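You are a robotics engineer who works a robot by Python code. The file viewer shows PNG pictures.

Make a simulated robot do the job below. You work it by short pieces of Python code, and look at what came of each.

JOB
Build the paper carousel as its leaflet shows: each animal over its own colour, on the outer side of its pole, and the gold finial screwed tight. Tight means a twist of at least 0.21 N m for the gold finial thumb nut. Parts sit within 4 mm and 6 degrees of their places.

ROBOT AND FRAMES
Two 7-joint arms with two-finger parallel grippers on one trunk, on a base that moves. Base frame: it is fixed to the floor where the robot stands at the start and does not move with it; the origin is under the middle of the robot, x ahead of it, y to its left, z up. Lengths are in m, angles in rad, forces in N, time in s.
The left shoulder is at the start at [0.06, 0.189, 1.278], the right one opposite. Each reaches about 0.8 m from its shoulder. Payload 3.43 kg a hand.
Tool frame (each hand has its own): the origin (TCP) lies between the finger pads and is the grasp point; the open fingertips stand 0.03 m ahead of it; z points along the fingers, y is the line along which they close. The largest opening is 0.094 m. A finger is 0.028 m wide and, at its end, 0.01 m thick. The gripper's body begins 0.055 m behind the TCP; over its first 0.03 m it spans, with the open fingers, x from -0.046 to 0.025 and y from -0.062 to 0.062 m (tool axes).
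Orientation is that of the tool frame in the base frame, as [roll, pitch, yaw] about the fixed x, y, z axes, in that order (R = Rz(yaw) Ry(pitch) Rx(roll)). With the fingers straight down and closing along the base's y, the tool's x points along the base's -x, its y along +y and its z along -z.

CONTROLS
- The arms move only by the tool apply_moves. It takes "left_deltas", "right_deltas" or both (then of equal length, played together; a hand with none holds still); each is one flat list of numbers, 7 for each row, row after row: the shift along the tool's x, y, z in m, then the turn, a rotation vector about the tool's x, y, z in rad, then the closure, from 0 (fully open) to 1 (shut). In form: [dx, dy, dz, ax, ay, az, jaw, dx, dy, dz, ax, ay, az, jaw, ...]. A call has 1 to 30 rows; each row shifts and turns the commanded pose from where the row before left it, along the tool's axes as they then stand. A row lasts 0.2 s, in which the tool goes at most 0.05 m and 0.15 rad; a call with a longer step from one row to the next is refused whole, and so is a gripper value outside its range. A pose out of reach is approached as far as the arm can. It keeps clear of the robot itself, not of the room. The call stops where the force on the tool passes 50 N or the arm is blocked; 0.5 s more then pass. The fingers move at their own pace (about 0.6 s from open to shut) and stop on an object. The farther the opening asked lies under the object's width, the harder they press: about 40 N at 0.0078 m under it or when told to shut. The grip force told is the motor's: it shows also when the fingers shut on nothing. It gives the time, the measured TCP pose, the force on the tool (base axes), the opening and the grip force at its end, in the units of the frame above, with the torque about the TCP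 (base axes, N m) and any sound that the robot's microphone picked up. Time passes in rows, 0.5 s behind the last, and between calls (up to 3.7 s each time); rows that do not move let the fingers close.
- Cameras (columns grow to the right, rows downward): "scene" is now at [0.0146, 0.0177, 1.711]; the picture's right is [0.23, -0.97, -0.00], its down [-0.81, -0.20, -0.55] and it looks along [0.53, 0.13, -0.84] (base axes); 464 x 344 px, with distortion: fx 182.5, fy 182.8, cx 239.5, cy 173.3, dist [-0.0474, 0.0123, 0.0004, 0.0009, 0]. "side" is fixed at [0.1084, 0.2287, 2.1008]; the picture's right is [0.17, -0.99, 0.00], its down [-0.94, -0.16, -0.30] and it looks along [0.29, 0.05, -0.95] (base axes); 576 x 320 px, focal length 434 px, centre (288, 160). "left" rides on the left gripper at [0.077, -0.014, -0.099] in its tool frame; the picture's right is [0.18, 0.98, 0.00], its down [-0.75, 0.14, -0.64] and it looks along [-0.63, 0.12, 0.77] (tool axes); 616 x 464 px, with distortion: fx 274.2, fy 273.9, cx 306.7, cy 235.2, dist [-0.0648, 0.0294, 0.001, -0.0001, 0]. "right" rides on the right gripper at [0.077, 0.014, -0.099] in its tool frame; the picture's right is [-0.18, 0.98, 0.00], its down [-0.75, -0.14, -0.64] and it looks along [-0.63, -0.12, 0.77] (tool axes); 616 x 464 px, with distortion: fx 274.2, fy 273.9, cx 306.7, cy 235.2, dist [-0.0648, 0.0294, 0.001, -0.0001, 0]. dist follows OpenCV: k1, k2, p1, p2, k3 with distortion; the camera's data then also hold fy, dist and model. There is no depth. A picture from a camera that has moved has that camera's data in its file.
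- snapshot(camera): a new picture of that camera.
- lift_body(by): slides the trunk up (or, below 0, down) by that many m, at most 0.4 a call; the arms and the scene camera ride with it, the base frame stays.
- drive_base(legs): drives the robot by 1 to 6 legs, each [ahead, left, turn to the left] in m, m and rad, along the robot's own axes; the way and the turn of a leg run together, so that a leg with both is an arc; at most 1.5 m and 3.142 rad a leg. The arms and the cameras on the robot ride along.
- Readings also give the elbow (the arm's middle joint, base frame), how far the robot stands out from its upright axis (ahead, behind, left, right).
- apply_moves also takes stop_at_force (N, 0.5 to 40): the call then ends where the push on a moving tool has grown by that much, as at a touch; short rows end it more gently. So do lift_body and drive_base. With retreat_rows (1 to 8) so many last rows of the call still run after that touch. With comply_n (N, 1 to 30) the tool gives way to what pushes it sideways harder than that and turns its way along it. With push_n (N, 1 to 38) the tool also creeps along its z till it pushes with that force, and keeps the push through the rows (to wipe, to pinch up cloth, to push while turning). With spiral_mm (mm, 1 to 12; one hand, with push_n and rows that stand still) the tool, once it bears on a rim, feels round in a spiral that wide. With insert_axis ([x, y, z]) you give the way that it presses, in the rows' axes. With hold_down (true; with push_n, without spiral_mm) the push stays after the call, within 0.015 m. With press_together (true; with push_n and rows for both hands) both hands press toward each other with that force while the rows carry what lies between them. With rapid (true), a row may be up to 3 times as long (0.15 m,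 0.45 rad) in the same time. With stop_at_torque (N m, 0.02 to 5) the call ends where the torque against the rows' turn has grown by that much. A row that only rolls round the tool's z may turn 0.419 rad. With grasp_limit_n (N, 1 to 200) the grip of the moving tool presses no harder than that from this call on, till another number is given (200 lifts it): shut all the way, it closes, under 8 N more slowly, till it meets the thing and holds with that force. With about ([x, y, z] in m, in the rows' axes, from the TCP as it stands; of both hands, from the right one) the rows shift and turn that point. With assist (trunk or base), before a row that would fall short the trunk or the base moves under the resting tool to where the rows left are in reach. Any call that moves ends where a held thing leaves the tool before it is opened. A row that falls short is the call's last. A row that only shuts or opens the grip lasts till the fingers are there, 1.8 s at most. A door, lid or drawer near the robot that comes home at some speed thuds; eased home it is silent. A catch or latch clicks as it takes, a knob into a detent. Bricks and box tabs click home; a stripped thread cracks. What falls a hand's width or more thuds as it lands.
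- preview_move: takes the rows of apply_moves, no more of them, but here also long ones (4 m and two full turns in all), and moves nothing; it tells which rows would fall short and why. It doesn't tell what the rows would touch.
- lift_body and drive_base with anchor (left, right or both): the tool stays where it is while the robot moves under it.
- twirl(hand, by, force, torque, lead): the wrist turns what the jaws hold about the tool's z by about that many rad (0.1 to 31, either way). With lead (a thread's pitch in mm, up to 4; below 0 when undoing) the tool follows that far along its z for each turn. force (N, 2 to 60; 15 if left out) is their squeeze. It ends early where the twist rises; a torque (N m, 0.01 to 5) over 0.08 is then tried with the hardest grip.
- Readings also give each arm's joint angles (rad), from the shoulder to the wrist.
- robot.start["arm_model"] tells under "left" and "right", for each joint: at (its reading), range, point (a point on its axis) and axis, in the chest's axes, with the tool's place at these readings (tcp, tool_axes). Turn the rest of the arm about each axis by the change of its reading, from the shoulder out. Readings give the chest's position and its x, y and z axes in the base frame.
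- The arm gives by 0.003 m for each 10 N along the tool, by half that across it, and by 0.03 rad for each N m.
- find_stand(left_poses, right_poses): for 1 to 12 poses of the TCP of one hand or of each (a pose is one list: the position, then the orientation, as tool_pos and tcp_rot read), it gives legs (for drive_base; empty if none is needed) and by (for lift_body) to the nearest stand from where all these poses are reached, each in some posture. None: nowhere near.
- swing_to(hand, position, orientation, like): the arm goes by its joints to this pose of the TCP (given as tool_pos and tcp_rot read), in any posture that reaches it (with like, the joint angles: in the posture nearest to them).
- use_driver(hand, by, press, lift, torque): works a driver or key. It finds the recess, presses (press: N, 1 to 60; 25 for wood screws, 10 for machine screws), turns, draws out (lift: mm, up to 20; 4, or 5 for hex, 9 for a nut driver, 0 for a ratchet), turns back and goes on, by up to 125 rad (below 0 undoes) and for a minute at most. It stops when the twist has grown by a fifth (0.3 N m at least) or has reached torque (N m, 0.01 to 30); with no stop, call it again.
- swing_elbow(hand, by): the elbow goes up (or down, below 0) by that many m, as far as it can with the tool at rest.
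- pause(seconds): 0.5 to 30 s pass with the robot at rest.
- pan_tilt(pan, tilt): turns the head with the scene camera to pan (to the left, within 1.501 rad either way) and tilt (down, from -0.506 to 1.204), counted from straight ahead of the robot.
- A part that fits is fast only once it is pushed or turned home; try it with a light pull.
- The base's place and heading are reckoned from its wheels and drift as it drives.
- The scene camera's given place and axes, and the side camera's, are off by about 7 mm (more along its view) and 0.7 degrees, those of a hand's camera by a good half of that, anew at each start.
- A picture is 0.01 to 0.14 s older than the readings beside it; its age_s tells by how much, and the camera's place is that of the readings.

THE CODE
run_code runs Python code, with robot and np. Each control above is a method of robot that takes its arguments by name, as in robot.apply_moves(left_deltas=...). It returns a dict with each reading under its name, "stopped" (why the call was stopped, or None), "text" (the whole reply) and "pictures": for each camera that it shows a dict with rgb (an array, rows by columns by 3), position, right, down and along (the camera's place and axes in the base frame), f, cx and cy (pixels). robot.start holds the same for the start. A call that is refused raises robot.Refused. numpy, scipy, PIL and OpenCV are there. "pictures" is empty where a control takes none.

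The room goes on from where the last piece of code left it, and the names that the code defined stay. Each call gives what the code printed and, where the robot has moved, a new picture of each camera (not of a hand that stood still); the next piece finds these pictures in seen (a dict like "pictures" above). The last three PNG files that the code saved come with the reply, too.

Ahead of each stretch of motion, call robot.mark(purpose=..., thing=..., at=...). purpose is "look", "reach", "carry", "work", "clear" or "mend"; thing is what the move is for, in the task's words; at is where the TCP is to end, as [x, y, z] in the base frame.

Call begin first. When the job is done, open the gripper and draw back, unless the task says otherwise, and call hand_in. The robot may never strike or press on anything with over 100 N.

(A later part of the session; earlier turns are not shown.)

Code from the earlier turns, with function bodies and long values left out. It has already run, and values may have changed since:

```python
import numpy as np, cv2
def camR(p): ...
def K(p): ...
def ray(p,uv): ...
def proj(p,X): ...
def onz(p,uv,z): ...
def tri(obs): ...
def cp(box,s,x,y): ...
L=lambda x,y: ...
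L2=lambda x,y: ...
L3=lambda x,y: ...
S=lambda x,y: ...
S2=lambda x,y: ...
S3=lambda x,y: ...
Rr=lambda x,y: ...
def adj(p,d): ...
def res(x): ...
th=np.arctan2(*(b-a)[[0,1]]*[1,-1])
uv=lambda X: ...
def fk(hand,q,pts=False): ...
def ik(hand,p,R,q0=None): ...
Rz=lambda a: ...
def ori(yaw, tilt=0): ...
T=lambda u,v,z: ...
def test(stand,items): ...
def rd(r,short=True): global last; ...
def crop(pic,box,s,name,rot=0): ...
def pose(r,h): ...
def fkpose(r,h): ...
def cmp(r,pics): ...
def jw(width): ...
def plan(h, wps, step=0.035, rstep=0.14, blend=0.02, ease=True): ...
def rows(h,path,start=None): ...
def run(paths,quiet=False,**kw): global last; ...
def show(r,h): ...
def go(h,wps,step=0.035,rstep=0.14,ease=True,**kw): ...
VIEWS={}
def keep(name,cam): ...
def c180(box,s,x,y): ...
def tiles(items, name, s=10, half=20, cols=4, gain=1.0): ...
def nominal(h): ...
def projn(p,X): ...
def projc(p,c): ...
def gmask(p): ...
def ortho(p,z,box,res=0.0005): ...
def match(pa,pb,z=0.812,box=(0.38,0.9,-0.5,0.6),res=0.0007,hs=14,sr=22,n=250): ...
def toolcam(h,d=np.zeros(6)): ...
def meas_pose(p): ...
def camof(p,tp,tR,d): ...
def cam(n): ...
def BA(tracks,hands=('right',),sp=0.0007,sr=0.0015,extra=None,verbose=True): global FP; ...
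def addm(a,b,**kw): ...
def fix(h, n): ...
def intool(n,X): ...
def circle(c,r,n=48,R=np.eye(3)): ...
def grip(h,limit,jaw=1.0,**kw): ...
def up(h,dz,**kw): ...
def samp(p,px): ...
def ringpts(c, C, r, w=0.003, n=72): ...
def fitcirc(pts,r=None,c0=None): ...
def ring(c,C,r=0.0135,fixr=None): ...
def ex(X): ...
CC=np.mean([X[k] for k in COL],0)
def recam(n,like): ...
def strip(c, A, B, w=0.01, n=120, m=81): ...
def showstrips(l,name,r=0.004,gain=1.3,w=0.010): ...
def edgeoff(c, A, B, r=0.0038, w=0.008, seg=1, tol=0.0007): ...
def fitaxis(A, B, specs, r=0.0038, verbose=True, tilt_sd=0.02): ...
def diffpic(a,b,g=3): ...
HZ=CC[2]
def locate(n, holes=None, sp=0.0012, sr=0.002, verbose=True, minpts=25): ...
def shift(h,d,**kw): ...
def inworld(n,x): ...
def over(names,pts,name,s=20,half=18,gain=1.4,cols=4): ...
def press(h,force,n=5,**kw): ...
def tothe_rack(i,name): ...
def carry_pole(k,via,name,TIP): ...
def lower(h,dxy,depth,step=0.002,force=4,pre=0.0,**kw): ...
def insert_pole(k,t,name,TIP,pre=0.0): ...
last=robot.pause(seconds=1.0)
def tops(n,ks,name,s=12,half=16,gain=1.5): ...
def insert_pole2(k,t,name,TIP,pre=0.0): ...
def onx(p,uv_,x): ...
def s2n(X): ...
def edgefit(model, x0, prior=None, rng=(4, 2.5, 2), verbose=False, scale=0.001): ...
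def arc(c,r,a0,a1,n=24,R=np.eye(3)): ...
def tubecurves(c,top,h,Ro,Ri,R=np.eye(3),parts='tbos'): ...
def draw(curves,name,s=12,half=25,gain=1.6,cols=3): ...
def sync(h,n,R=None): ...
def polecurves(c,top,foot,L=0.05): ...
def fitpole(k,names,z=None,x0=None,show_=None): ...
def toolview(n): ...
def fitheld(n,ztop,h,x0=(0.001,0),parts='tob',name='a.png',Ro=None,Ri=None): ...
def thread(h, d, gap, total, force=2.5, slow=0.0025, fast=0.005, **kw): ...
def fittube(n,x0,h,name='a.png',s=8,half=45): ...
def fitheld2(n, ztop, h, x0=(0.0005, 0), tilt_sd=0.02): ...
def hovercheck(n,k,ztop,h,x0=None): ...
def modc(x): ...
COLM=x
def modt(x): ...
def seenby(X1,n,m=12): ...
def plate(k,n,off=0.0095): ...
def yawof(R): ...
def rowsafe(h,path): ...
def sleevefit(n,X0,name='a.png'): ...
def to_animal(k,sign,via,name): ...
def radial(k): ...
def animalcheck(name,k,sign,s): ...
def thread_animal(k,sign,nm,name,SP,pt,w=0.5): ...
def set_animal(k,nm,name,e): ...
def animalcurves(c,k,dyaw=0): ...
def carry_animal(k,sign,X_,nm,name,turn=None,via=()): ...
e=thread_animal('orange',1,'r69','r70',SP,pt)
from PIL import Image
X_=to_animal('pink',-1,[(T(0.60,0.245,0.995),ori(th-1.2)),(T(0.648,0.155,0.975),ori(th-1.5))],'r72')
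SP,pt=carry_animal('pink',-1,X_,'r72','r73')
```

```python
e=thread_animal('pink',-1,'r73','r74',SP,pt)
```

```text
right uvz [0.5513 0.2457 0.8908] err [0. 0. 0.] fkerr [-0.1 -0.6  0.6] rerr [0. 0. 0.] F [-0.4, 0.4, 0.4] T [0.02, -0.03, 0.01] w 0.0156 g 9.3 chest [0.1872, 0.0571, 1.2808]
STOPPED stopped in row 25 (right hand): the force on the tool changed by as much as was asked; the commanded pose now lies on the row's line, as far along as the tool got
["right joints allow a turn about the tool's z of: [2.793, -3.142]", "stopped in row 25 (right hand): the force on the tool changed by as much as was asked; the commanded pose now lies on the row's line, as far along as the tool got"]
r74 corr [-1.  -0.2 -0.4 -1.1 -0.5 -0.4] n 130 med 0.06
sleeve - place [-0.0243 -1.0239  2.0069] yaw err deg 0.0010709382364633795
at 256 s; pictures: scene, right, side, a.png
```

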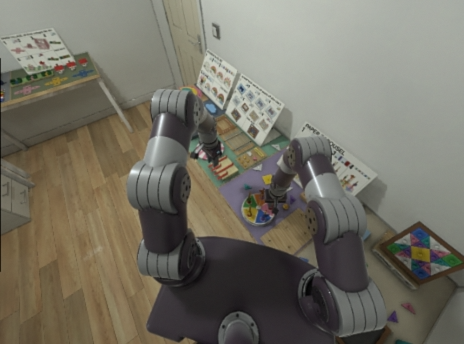

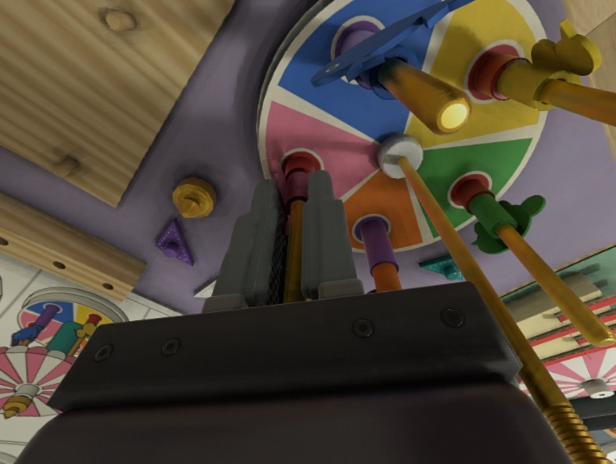

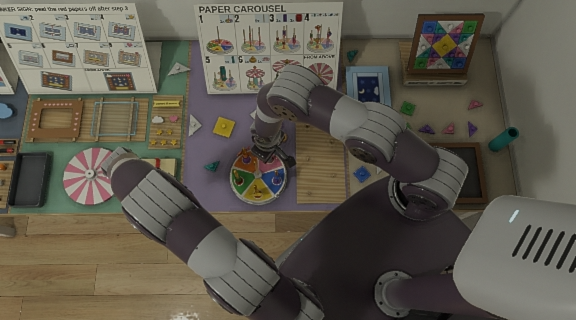

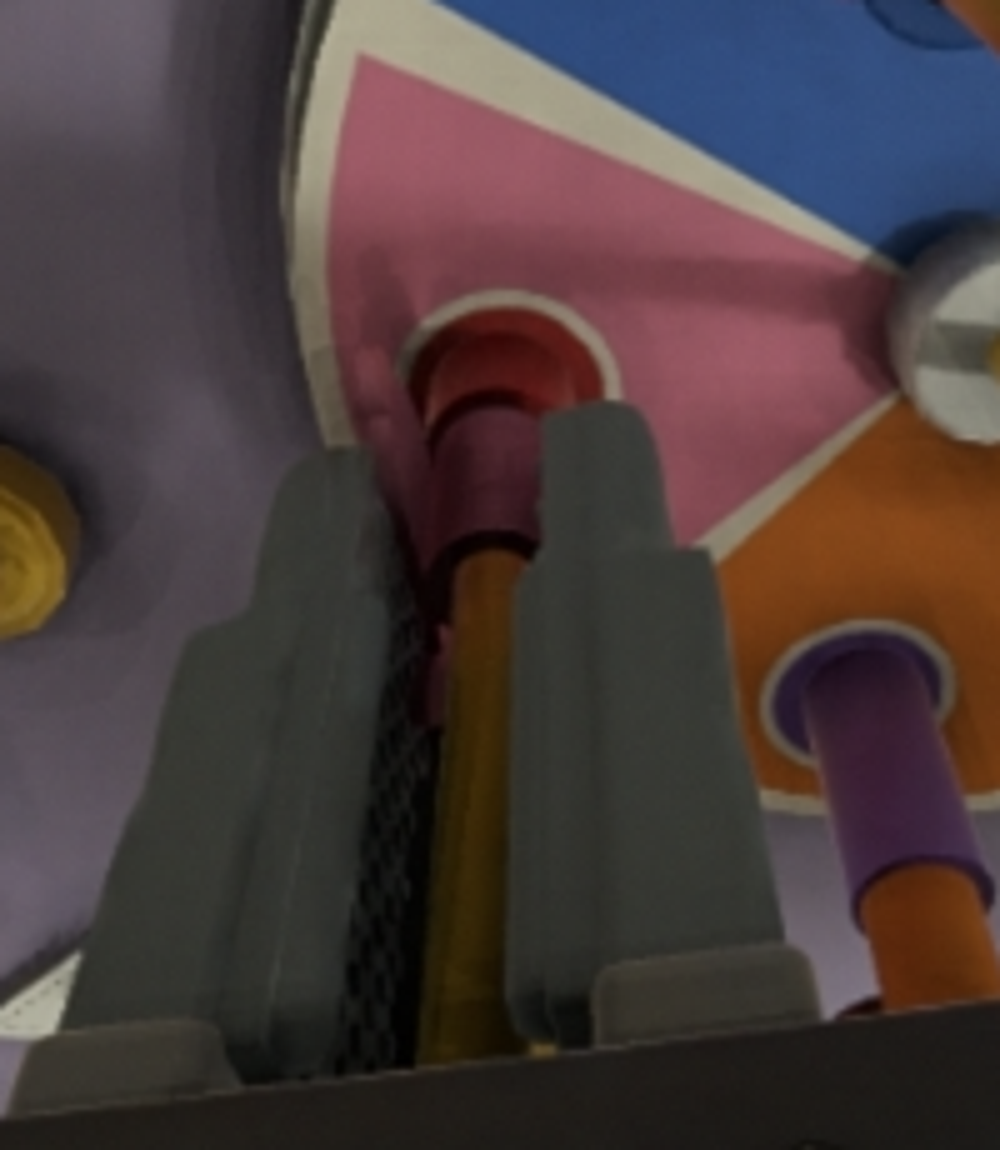

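```python
set_animal('pink','r74','r75',e)
```

```text
stopped in row 3 (right hand): the force on the tool changed by as much as was asked; the commanded pose now lies on the row's line, as far along as the tool got [-0.5, -0.1, -0.4]
r75d corr [-0.9  0.1 -0.3 -0.9 -0.6  0. ] n 130 med 0.05
at release [-0.4739 -0.5693  2.0897]
right uvz [0.5495 0.2465 0.9888] err [-0.7  0.1 -1.2] fkerr [-0.2 -0.3  0.6] rerr [ 0. -0.  0.] F [1.0, 0.4, -1.2] T [0.02, 0.0, 0.02] w 0.0264 g 0.0 chest [0.1871, 0.0568, 1.2808]
["right joints allow a turn about the tool's z of: [2.793, -3.142]"]
r75 corr [-0.  -0.  -0.5 -1.4 -0.4 -1. ] n 149 med 0.08
pole top [  0.4906   0.0646 108.5251]
at 259 s; pictures: scene, right, side, a.png
```

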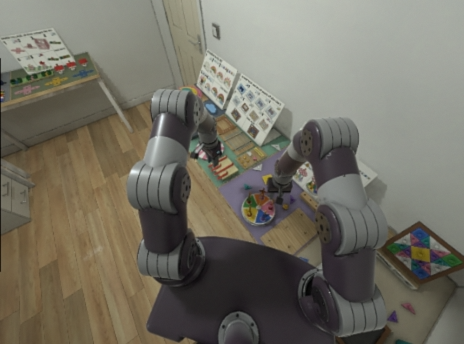

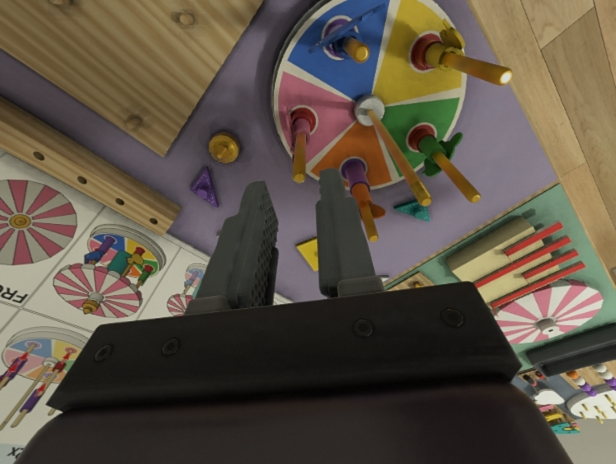

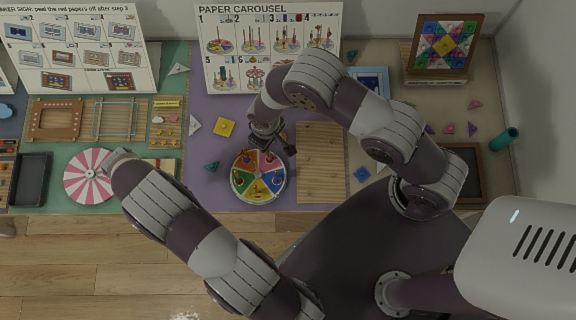

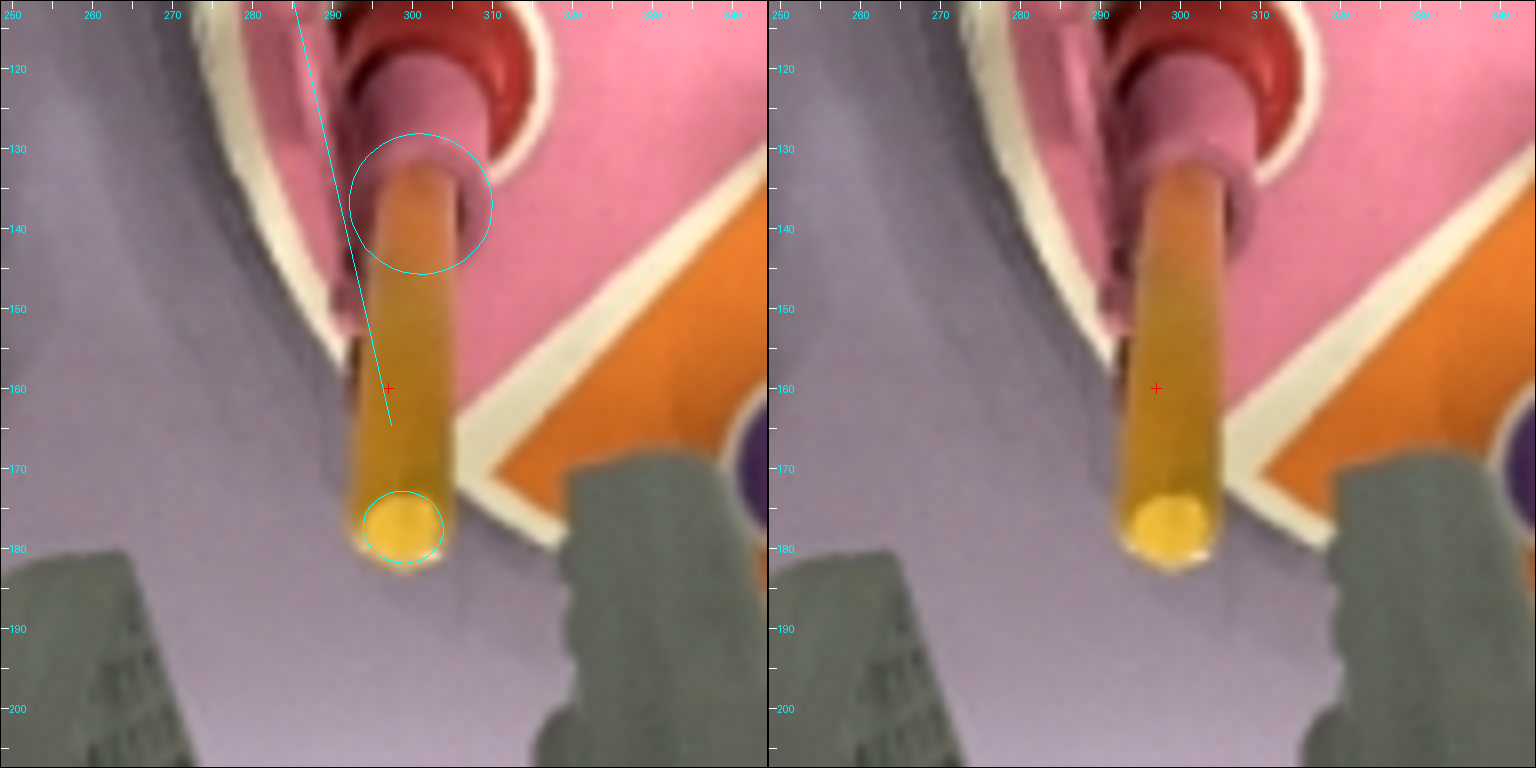

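```python
crop(VIEWS['r72'],(100,0,240,100),10,'a.png'); crop(VIEWS['r74'],(500,340,616,464),10,'b.png')
im=VIEWS['r75']['rgb'][160:420,0:230]; Image.fromarray(im).rotate(205,expand=True,resample=Image.BICUBIC).resize((1500,1550),Image.LANCZOS).save('c.png')
```

```text
at 259 s; pictures: a.png, b.png, c.png
```

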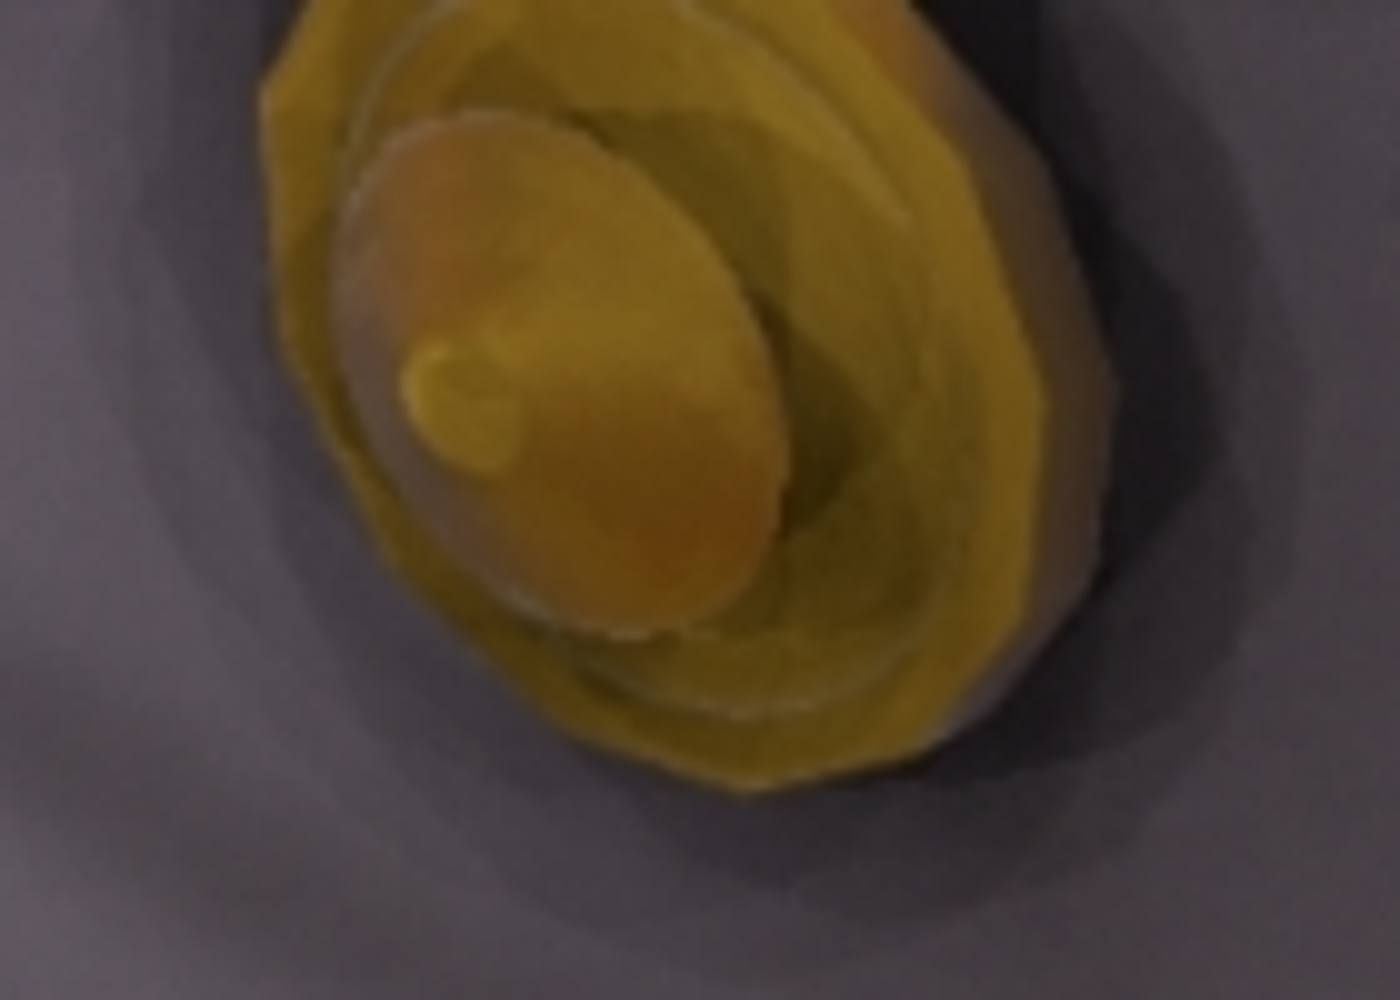

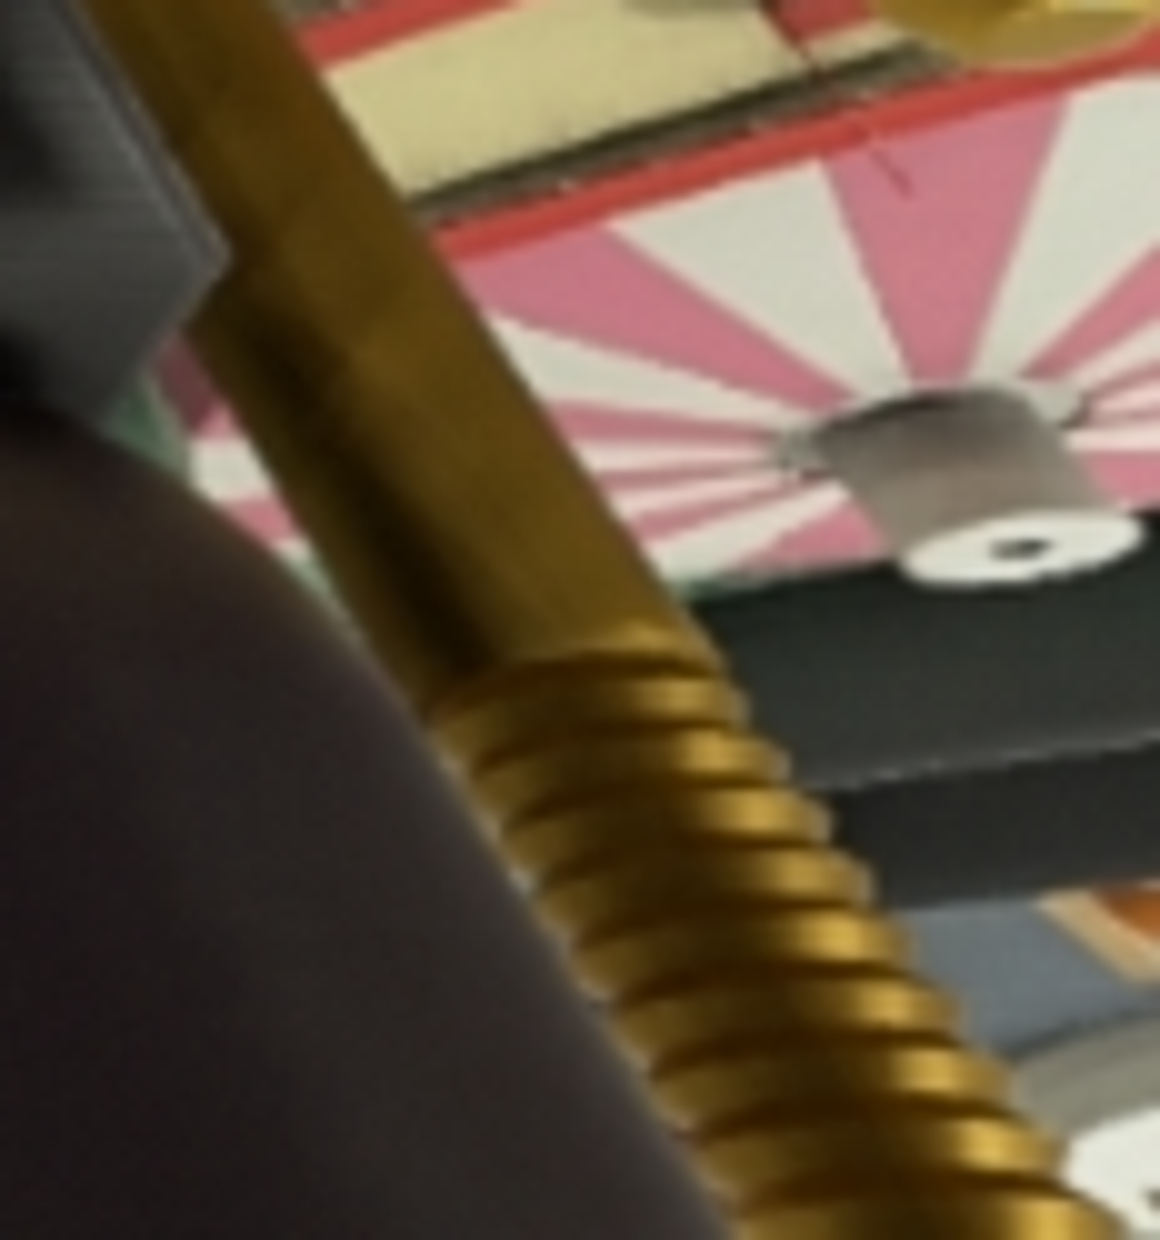

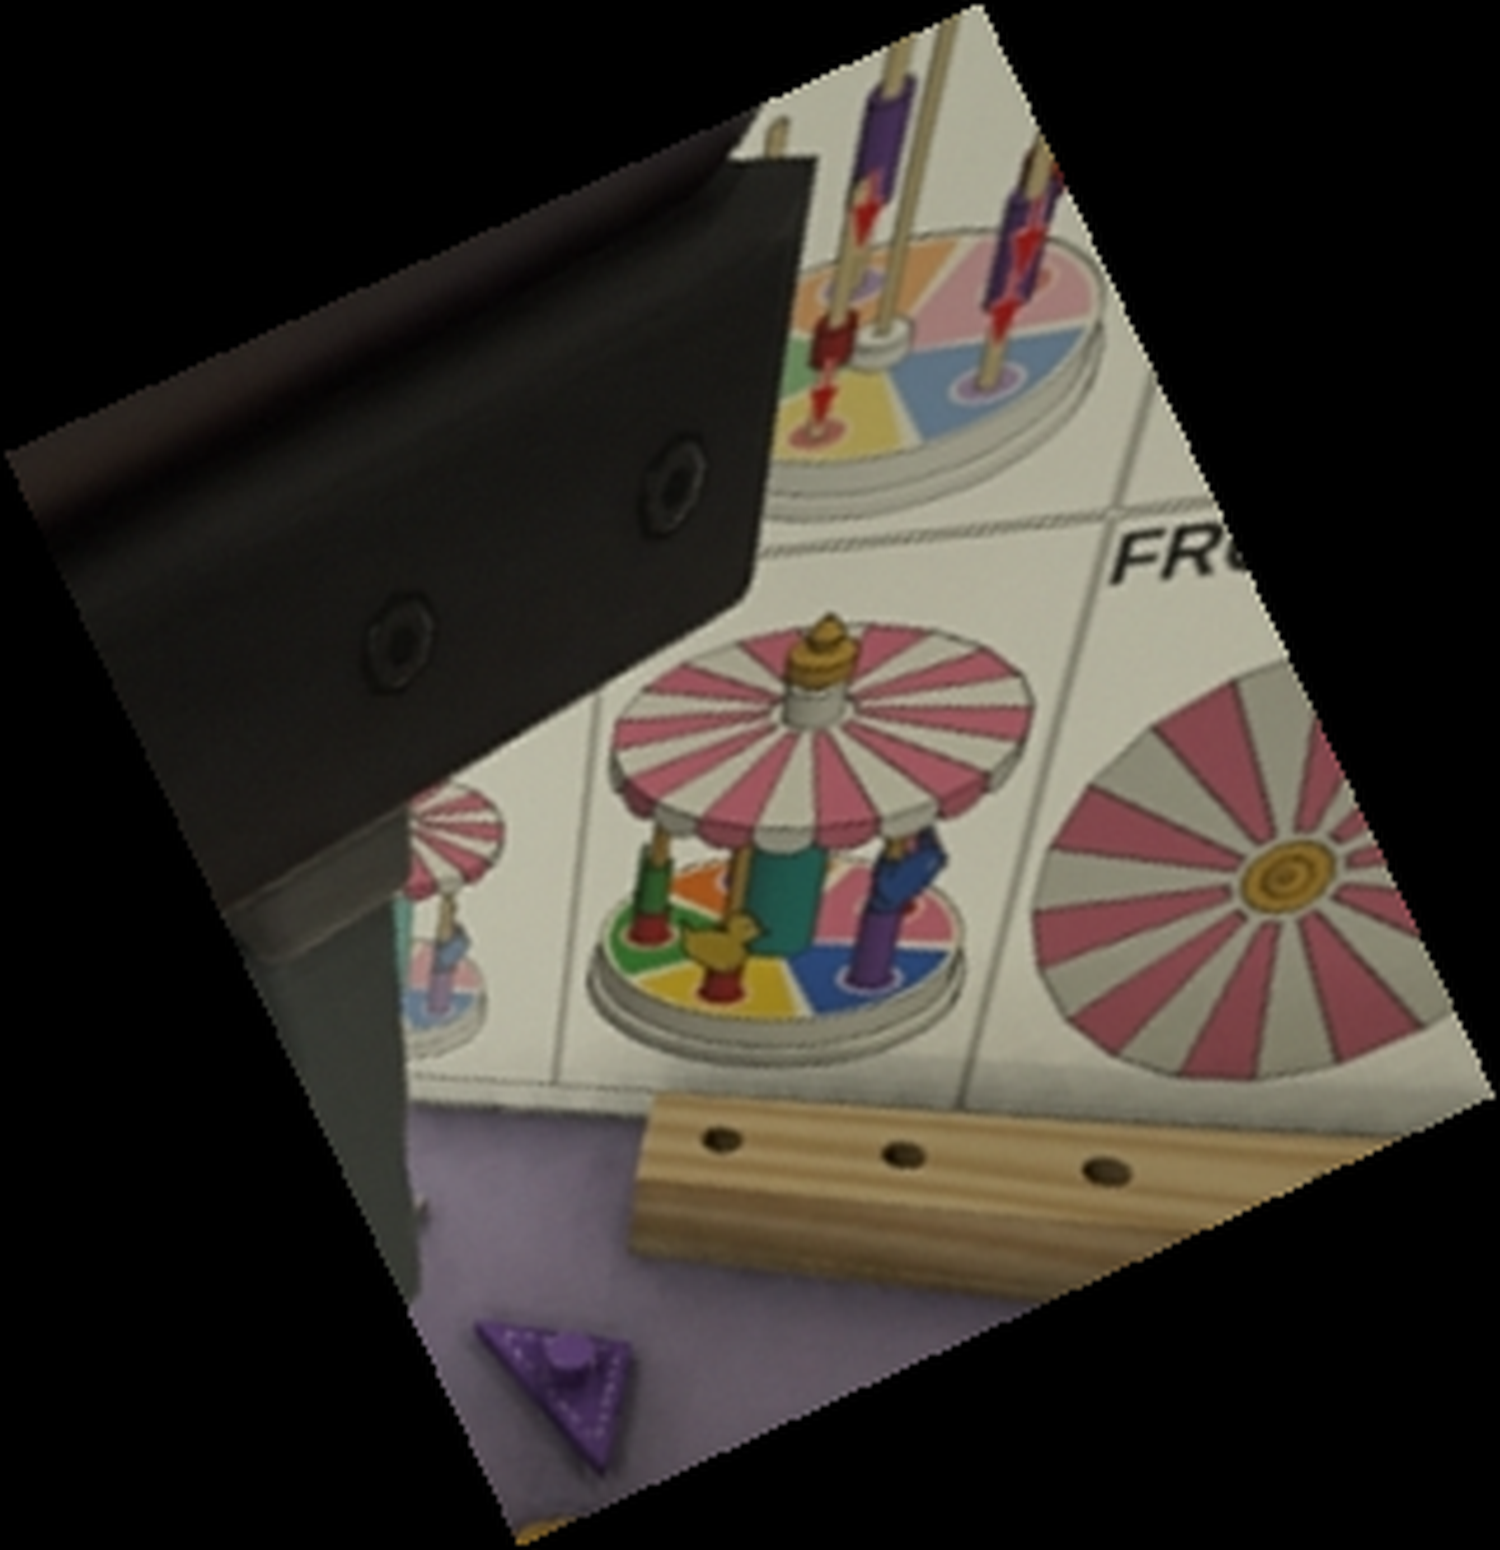

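```python
print('CC',CC,uv(CC))
names=['r65','r67','r69','r71','r73','r75']
cs=[cam(n) for n in names]
def mastcurves(c,top,r=0.003,L=0.11):
    foot=np.r_[CC[:2],HZ]; z=(top-foot)/np.linalg.norm(top-foot); xx=np.cross([0,1,0],z); xx/=np.linalg.norm(xx); R=np.c_[xx,np.cross(z,xx),z]
    return tubecurves(c,top-0.03*z,0.03,r,0,R,'s')+tubecurves(c,top-0.001*z,0.02,r,0,R,'s')+[(c,arc(top,r*0.8,0,2*np.pi,24,R))]
M0=np.r_[CC[:2],0.9765]
tiles([(c,projn(c,M0)[0],[projn(c,X1) for _,X1 in mastcurves(c,M0)]) for c in cs],'a.png',s=12,half=20,gain=1.5,cols=3)
hn=['r66','r70','r74','r73']; hc=[cam(n) for n in hn]
mod=lambda x:sum([tubecurves(c,np.r_[x[:2],HZ+x[2]],x[2],x[3],0,parts='ob') for c in hc],[])
x=edgefit(mod,np.r_[CC[:2],0.009,0.012],rng=(4,2.5,2)); print(uv(np.r_[x[:2],0]),x[2:]); HUB=x
draw(mod(x),'b.png',s=10,half=35,cols=2)
```

```text
CC [0.4447 0.3656 0.8277] [0.5016 0.2825 0.8277]
[0.5015 0.2825 0.    ] [0.0088 0.0121]
at 259 s; pictures: a.png, b.png
```

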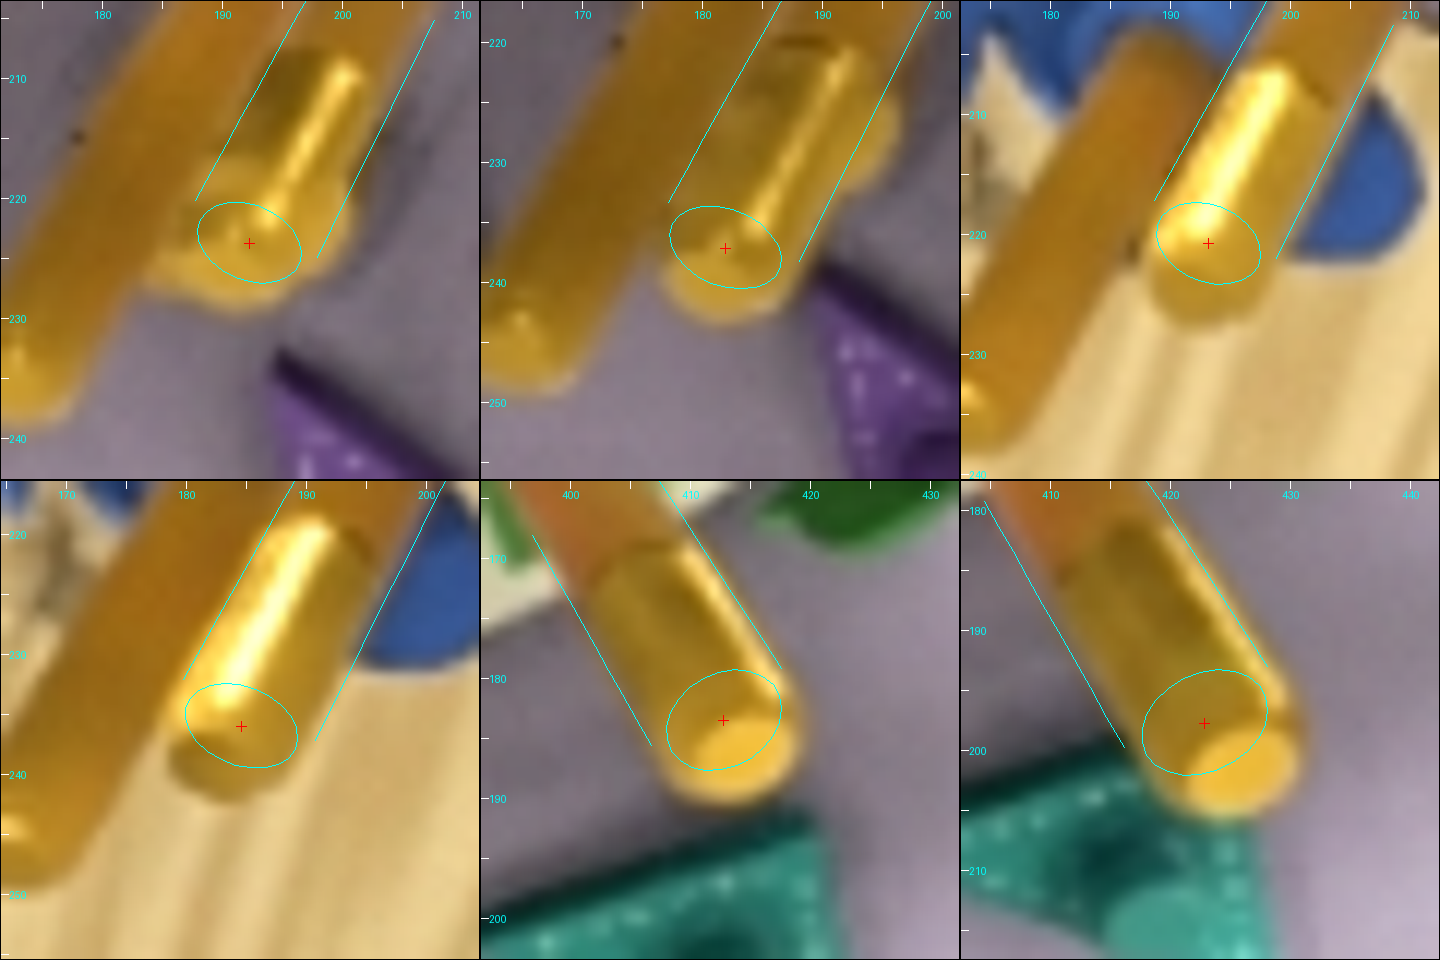

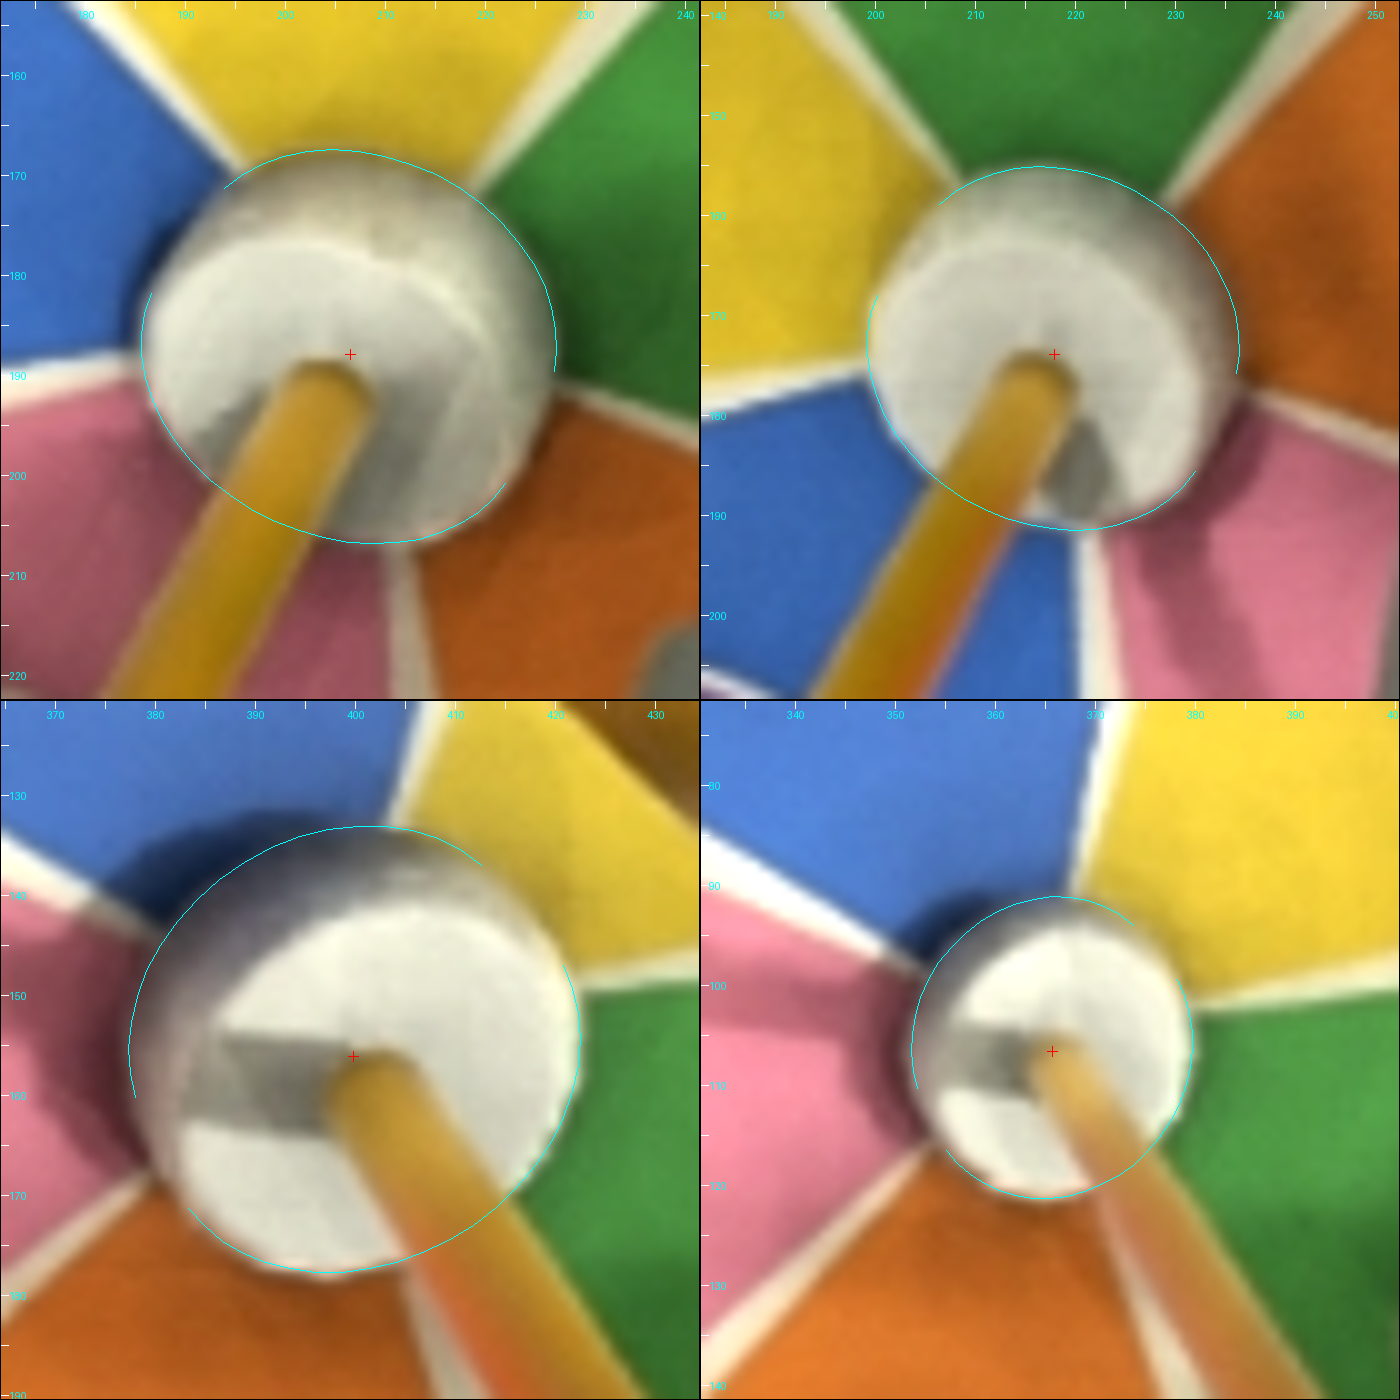

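```python
def mastcurves(c,top,r=0.003):
    foot=np.r_[CC[:2],HZ]; z=(top-foot)/np.linalg.norm(top-foot); xx=np.cross([0,1,0],z); xx/=np.linalg.norm(xx); R=np.c_[xx,np.cross(z,xx),z]
    return tubecurves(c,top-0.02*z,0.03,r,0,R,'s')+tubecurves(c,top-0.0005*z,0.012,r,0,R,'so')
mod=lambda x:sum([mastcurves(c,x[:3],x[3]) for c in cs[1:]],[])
x=edgefit(mod,np.r_[CC[:2],0.9795,0.003],rng=(2.5,2,1.5)); print(uv(x[:3]),x[3],uv(x[:3]-CC)*1e3); MT=x[:3].copy()
tiles([(c,projn(c,MT)[0],[projn(c,X1) for _,X1 in mastcurves(c,MT,x[3])]) for c in cs],'a.png',s=12,half=20,gain=1.5,cols=3)
c=cam('r74')
# thread crests: sample along the near side of the mast
d=c['position']-MT; d[2]=0; d/=np.linalg.norm(d); zs=np.arange(0.955,0.982,0.00002)
ax=np.array([CC[:2]+(MT[:2]-CC[:2])*(z-HZ)/(MT[2]-HZ) for z in zs]); P=np.c_[ax,zs]+0.0028*d
px=projn(c,P); ok=(px[:,1]<462)&(px[:,0]<614); I=samp(c,px[ok][:,None,:])[:,0,:].sum(1)
from scipy.signal import find_peaks
pk,_=find_peaks(-I,prominence=25); print(zs[ok][pk],np.diff(zs[ok][pk])*1e3, zs[ok][-1])
print('COLM',COLM,uv(COLM)); print([ (k,VIEWS[k]['cam']) for k in VIEWS if VIEWS[k]['cam']!='right'])
crop(seen['side'],(400,40,576,230),7,'b.png')
```

```text
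[0.5015 0.2825 0.9788] 0.0029761268537540613 [ -0.0908   0.0599 151.1108]
[0.9635 0.9707] [7.2] 0.9743800000000193
Traceback (most recent call last):
  File "code113", line 14, in <module>
    print('COLM',COLM,uv(COLM)); print([ (k,VIEWS[k]['cam']) for k in VIEWS if VIEWS[k]['cam']!='right'])
                      ~~^^^^^^
  File "code6", line 5, in <lambda>
    uv=lambda X:np.array([X@U,X@V,X[2]])
                          ~^~
ValueError: matmul: Input operand 1 has a mismatch in its core dimension 0, with gufunc signature (n?,k),(k,m?)->(n?,m?) (size 3 is different from 5)
at 259 s; pictures: a.png
```

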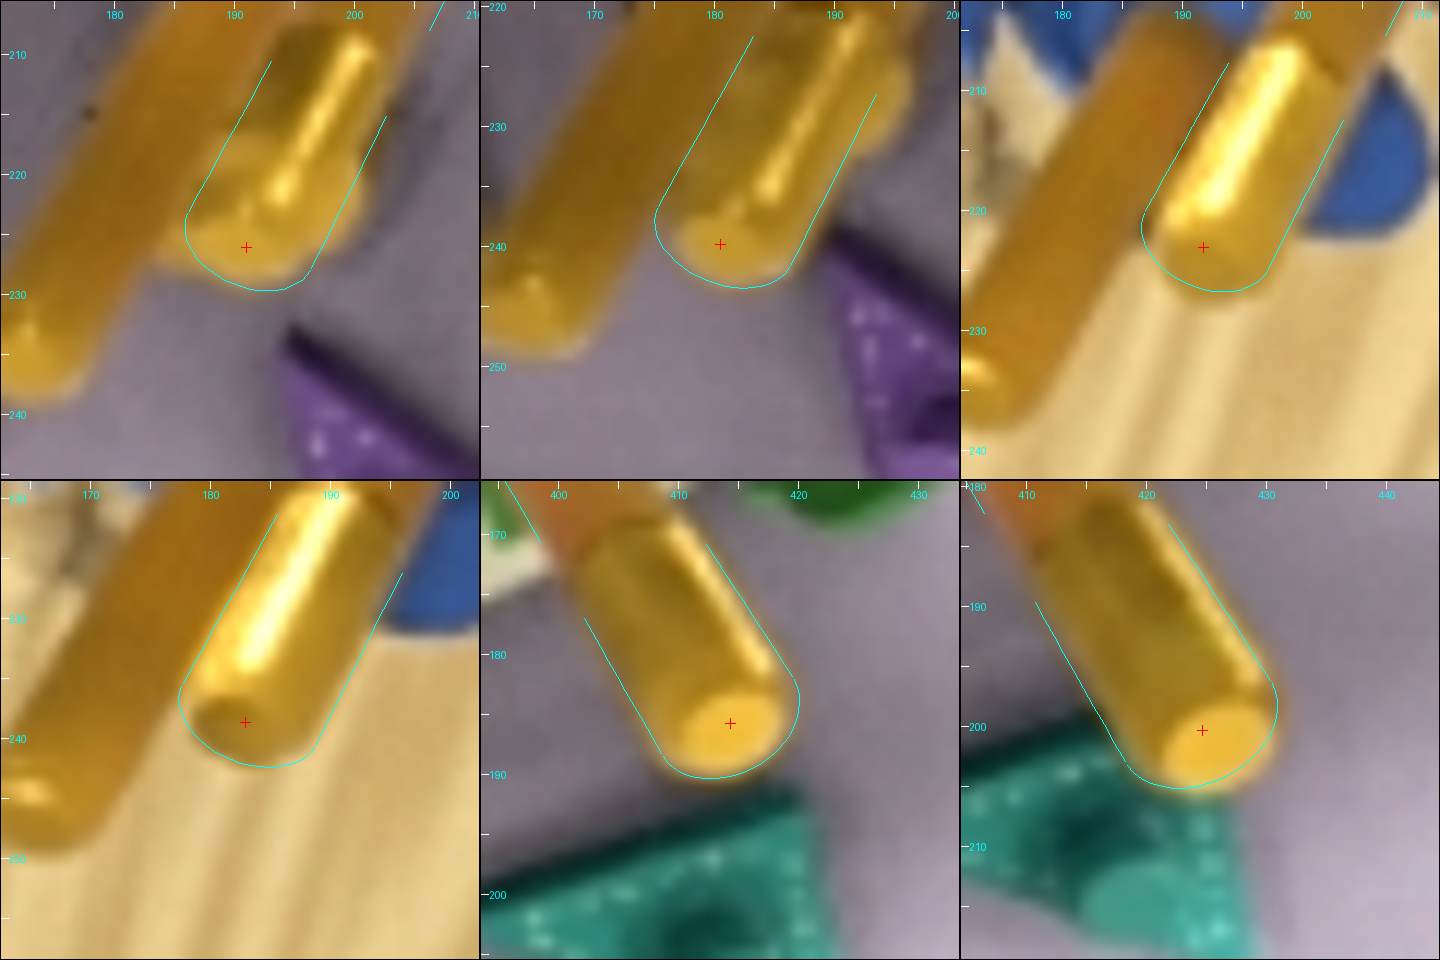

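```python
MT[2]=0.9793
for y in (406,411.8,417.8,424,430.5,437.2,444,451,458.3): print(y,np.interp(y-0.5,px[:,1],zs), np.interp(y-0.5,px[:,1],px[:,0]))
print('COLM',COLM); print([ (k,VIEWS[k]['cam']) for k in VIEWS if VIEWS[k]['cam']!='right'])
crop(seen['side'],(400,40,576,230),7,'b.png')
Xc=T(0.579,-0.463,0.918)
l=[]
for n in VIEWS:
    if VIEWS[n]['cam']=='right':
        c=cam(n); dd=Xc-c['position']
        if dd@c['along']>0.05:
            q=projn(c,Xc[None])[0]
            if 0<q[0]<616 and 0<q[1]<464 and dd@c['along']/np.linalg.norm(dd)>0.55: l.append((n,q.round(),round(np.linalg.norm(dd),2)))
print(l)
```

```text
406 0.9655147461030461 552.2942139001469
411.8 0.9665778303183046 556.0118516946745
417.8 0.9676382193777091 559.8846428043141
424 0.9686931944896078 563.9164978048218
430.5 0.9697561525781793 568.1773032184085
437.2 0.9708072179933005 572.6065605238515
444 0.9718293001242388 577.1415949578173
451 0.9728361634357267 581.8524468863458
458.3 0.9738391460982115 586.8114970881992
COLM [ 0.651  -0.3548  0.9178  0.0187  0.013 ]
[('l1', 'left'), ('s1', 'side'), ('l5', 'left'), ('l6', 'left'), ('l7', 'left'), ('l10', 'left'), ('l12', 'left'), ('l13', 'left'), ('l15', 'left'), ('lr17', 'left'), ('lr20', 'left'), ('lr21', 'left'), ('lr24', 'left'), ('l30', 'left'), ('lr32', 'left'), ('l38', 'left'), ('l49', 'left'), ('l50', 'left'), ('l51', 'left'), ('l52', 'left'), ('l53', 'left')]
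Traceback (most recent call last):
  File "code114", line 9, in <module>
    c=cam(n); dd=Xc-c['position']
  File "code15", line 16, in cam
    p=VIEWS[n]; return camof(p,*(TP.get(n) or meas_pose(p)),DH[p['cam']])
                       ~~~~~^^^^^^^^^^^^^^^^^^^^^^^^^^^^^^^^^^^^^^^^^^^^^
  File "code15", line 13, in camof
    h=p['cam']; t=toolcam(h,d); q=dict(p); q['position']=tp+tR@t['position']; q['right'],q['down'],q['along']=(tR@camR(t)).T; return q
                  ~~~~~~~^^^^^
  File "code14", line 57, in toolcam
    t=dict(P[h]); t['position']=CAMOFF[h]; t['right'],t['down'],t['along']=RN[h].T; return adj(t,d)
           ~^^^
IndexError: only integers, slices (`:`), ellipsis (`...`), numpy.newaxis (`None`) and integer or boolean arrays are valid indices
at 259 s; pictures: b.png
```

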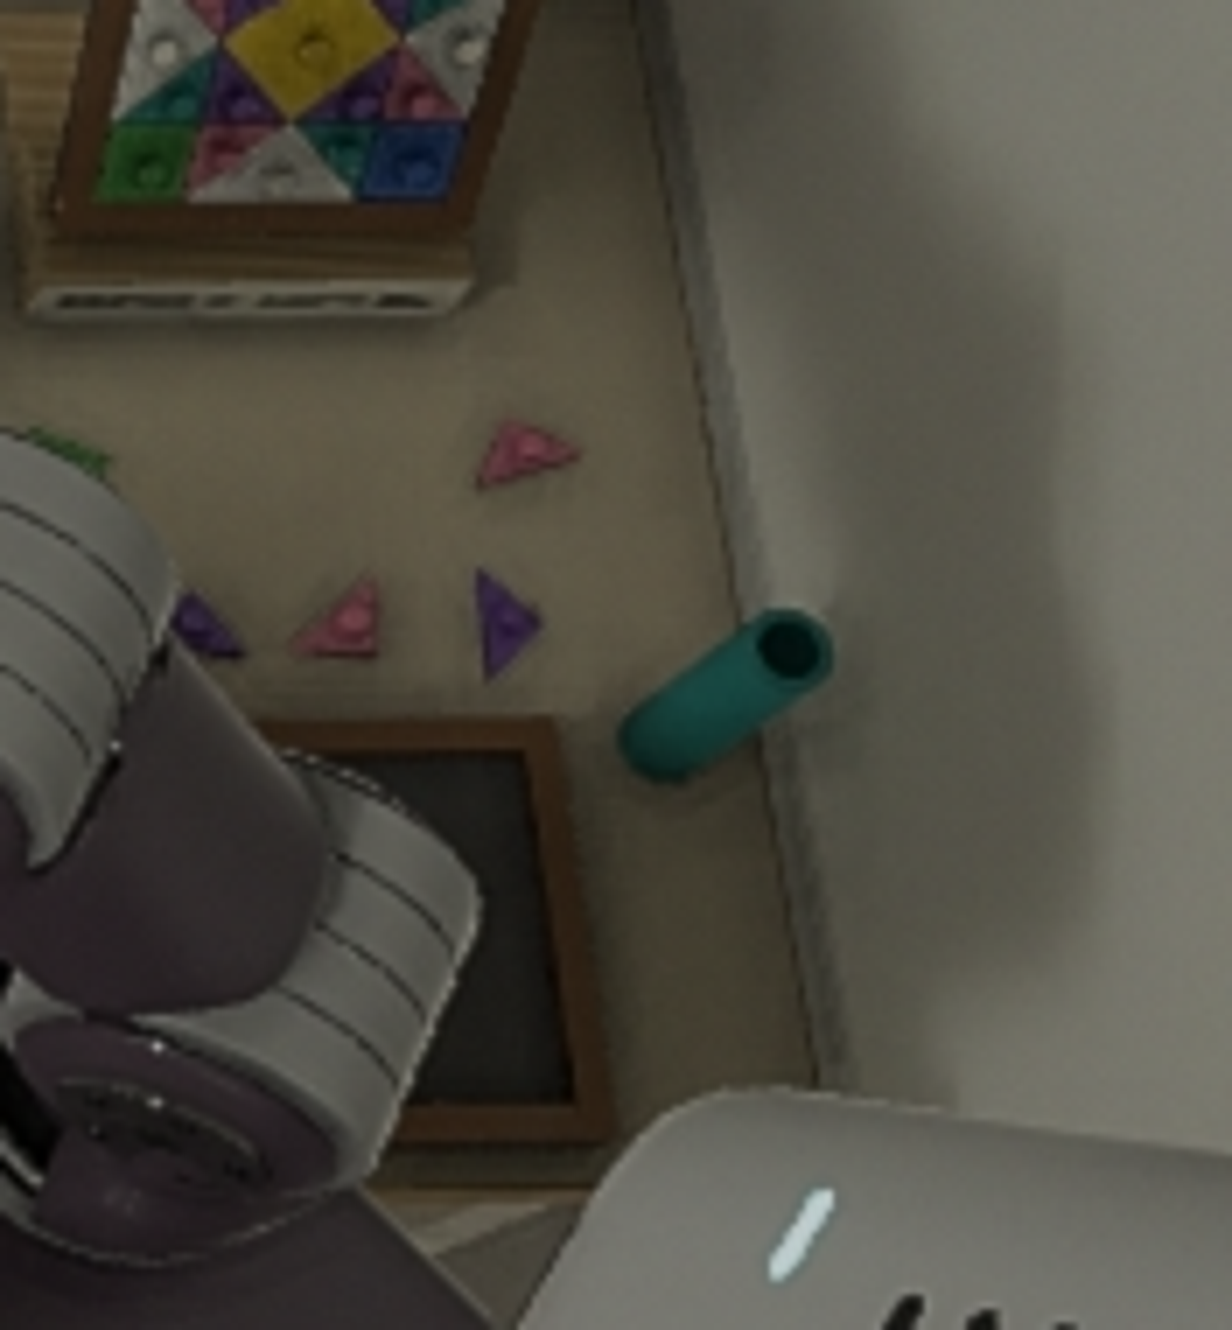

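```python
P=robot.start['pictures']
print(last['text'])
Xc=T(0.579,-0.463,0.918)
l=[]
for n in VIEWS:
    if VIEWS[n]['cam']=='right':
        c=cam(n); dd=Xc-c['position']
        if dd@c['along']>0.05:
            q=projn(c,Xc[None])[0]
            if 0<q[0]<616 and 0<q[1]<464 and dd@c['along']/np.linalg.norm(dd)>0.55: l.append((n,q.round(),round(np.linalg.norm(dd),2)))
print(l)
c=cam('r75'); print(projn(c,MT[None]))
```

```text
t: 259.3
left_tool_pos: [0.3114, 0.5944, 1.0507]
left_tcp_rot: [-3.141, -0.004, -2.862]
left_contact_force: [-0.2, 0.5, -0.6]
left_ft_torque: [-0.01, -0.01, 0.03]
left_gripper_width: 0.028
left_finger_force: 0.1
left_joint angles: [0.155, 0.618, 0.45, 1.443, -0.007, 0.632, -0.728]
left_elbow: [0.2163, 0.4329, 1.4565]
right_tool_pos: [0.4981, 0.3385, 0.9888]
right_tcp_rot: [-3.141, -0.001, -2.046]
right_contact_force: [1.0, 0.4, -1.2]
right_ft_torque: [0.02, 0.0, 0.02]
right_gripper_width: 0.0264
right_finger_force: 0.0
right_joint angles: [-0.367, 0.824, 0.188, 1.827, -0.003, 0.3, 0.129]
right_elbow: [0.4579, 0.2302, 1.4421]
right joints allow a turn about the tool's z of: [2.793, -3.142]
trunk travel left (down, up): [-0.853, 0.137]
robot x, y, heading: [0.1853, 0.0529, 0.857]
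stands out: [0.54, 0.265, 0.312, 0.273]
chest position: [0.1871, 0.0568, 1.2808]
chest axes: [[0.6542, 0.7563, -0.002], [-0.7563, 0.6542, -0.0007], [0.0008, 0.0019, 1.0]]
head pan, tilt: [0.237, 0.991]
[('r44', array([64., 84.]), np.float64(0.08)), ('r69', array([188., 438.]), np.float64(0.88)), ('r71', array([186., 446.]), np.float64(0.87))]
[[425.1083 200.9922]]
at 259 s; pictures: none, as the robot has not moved
```

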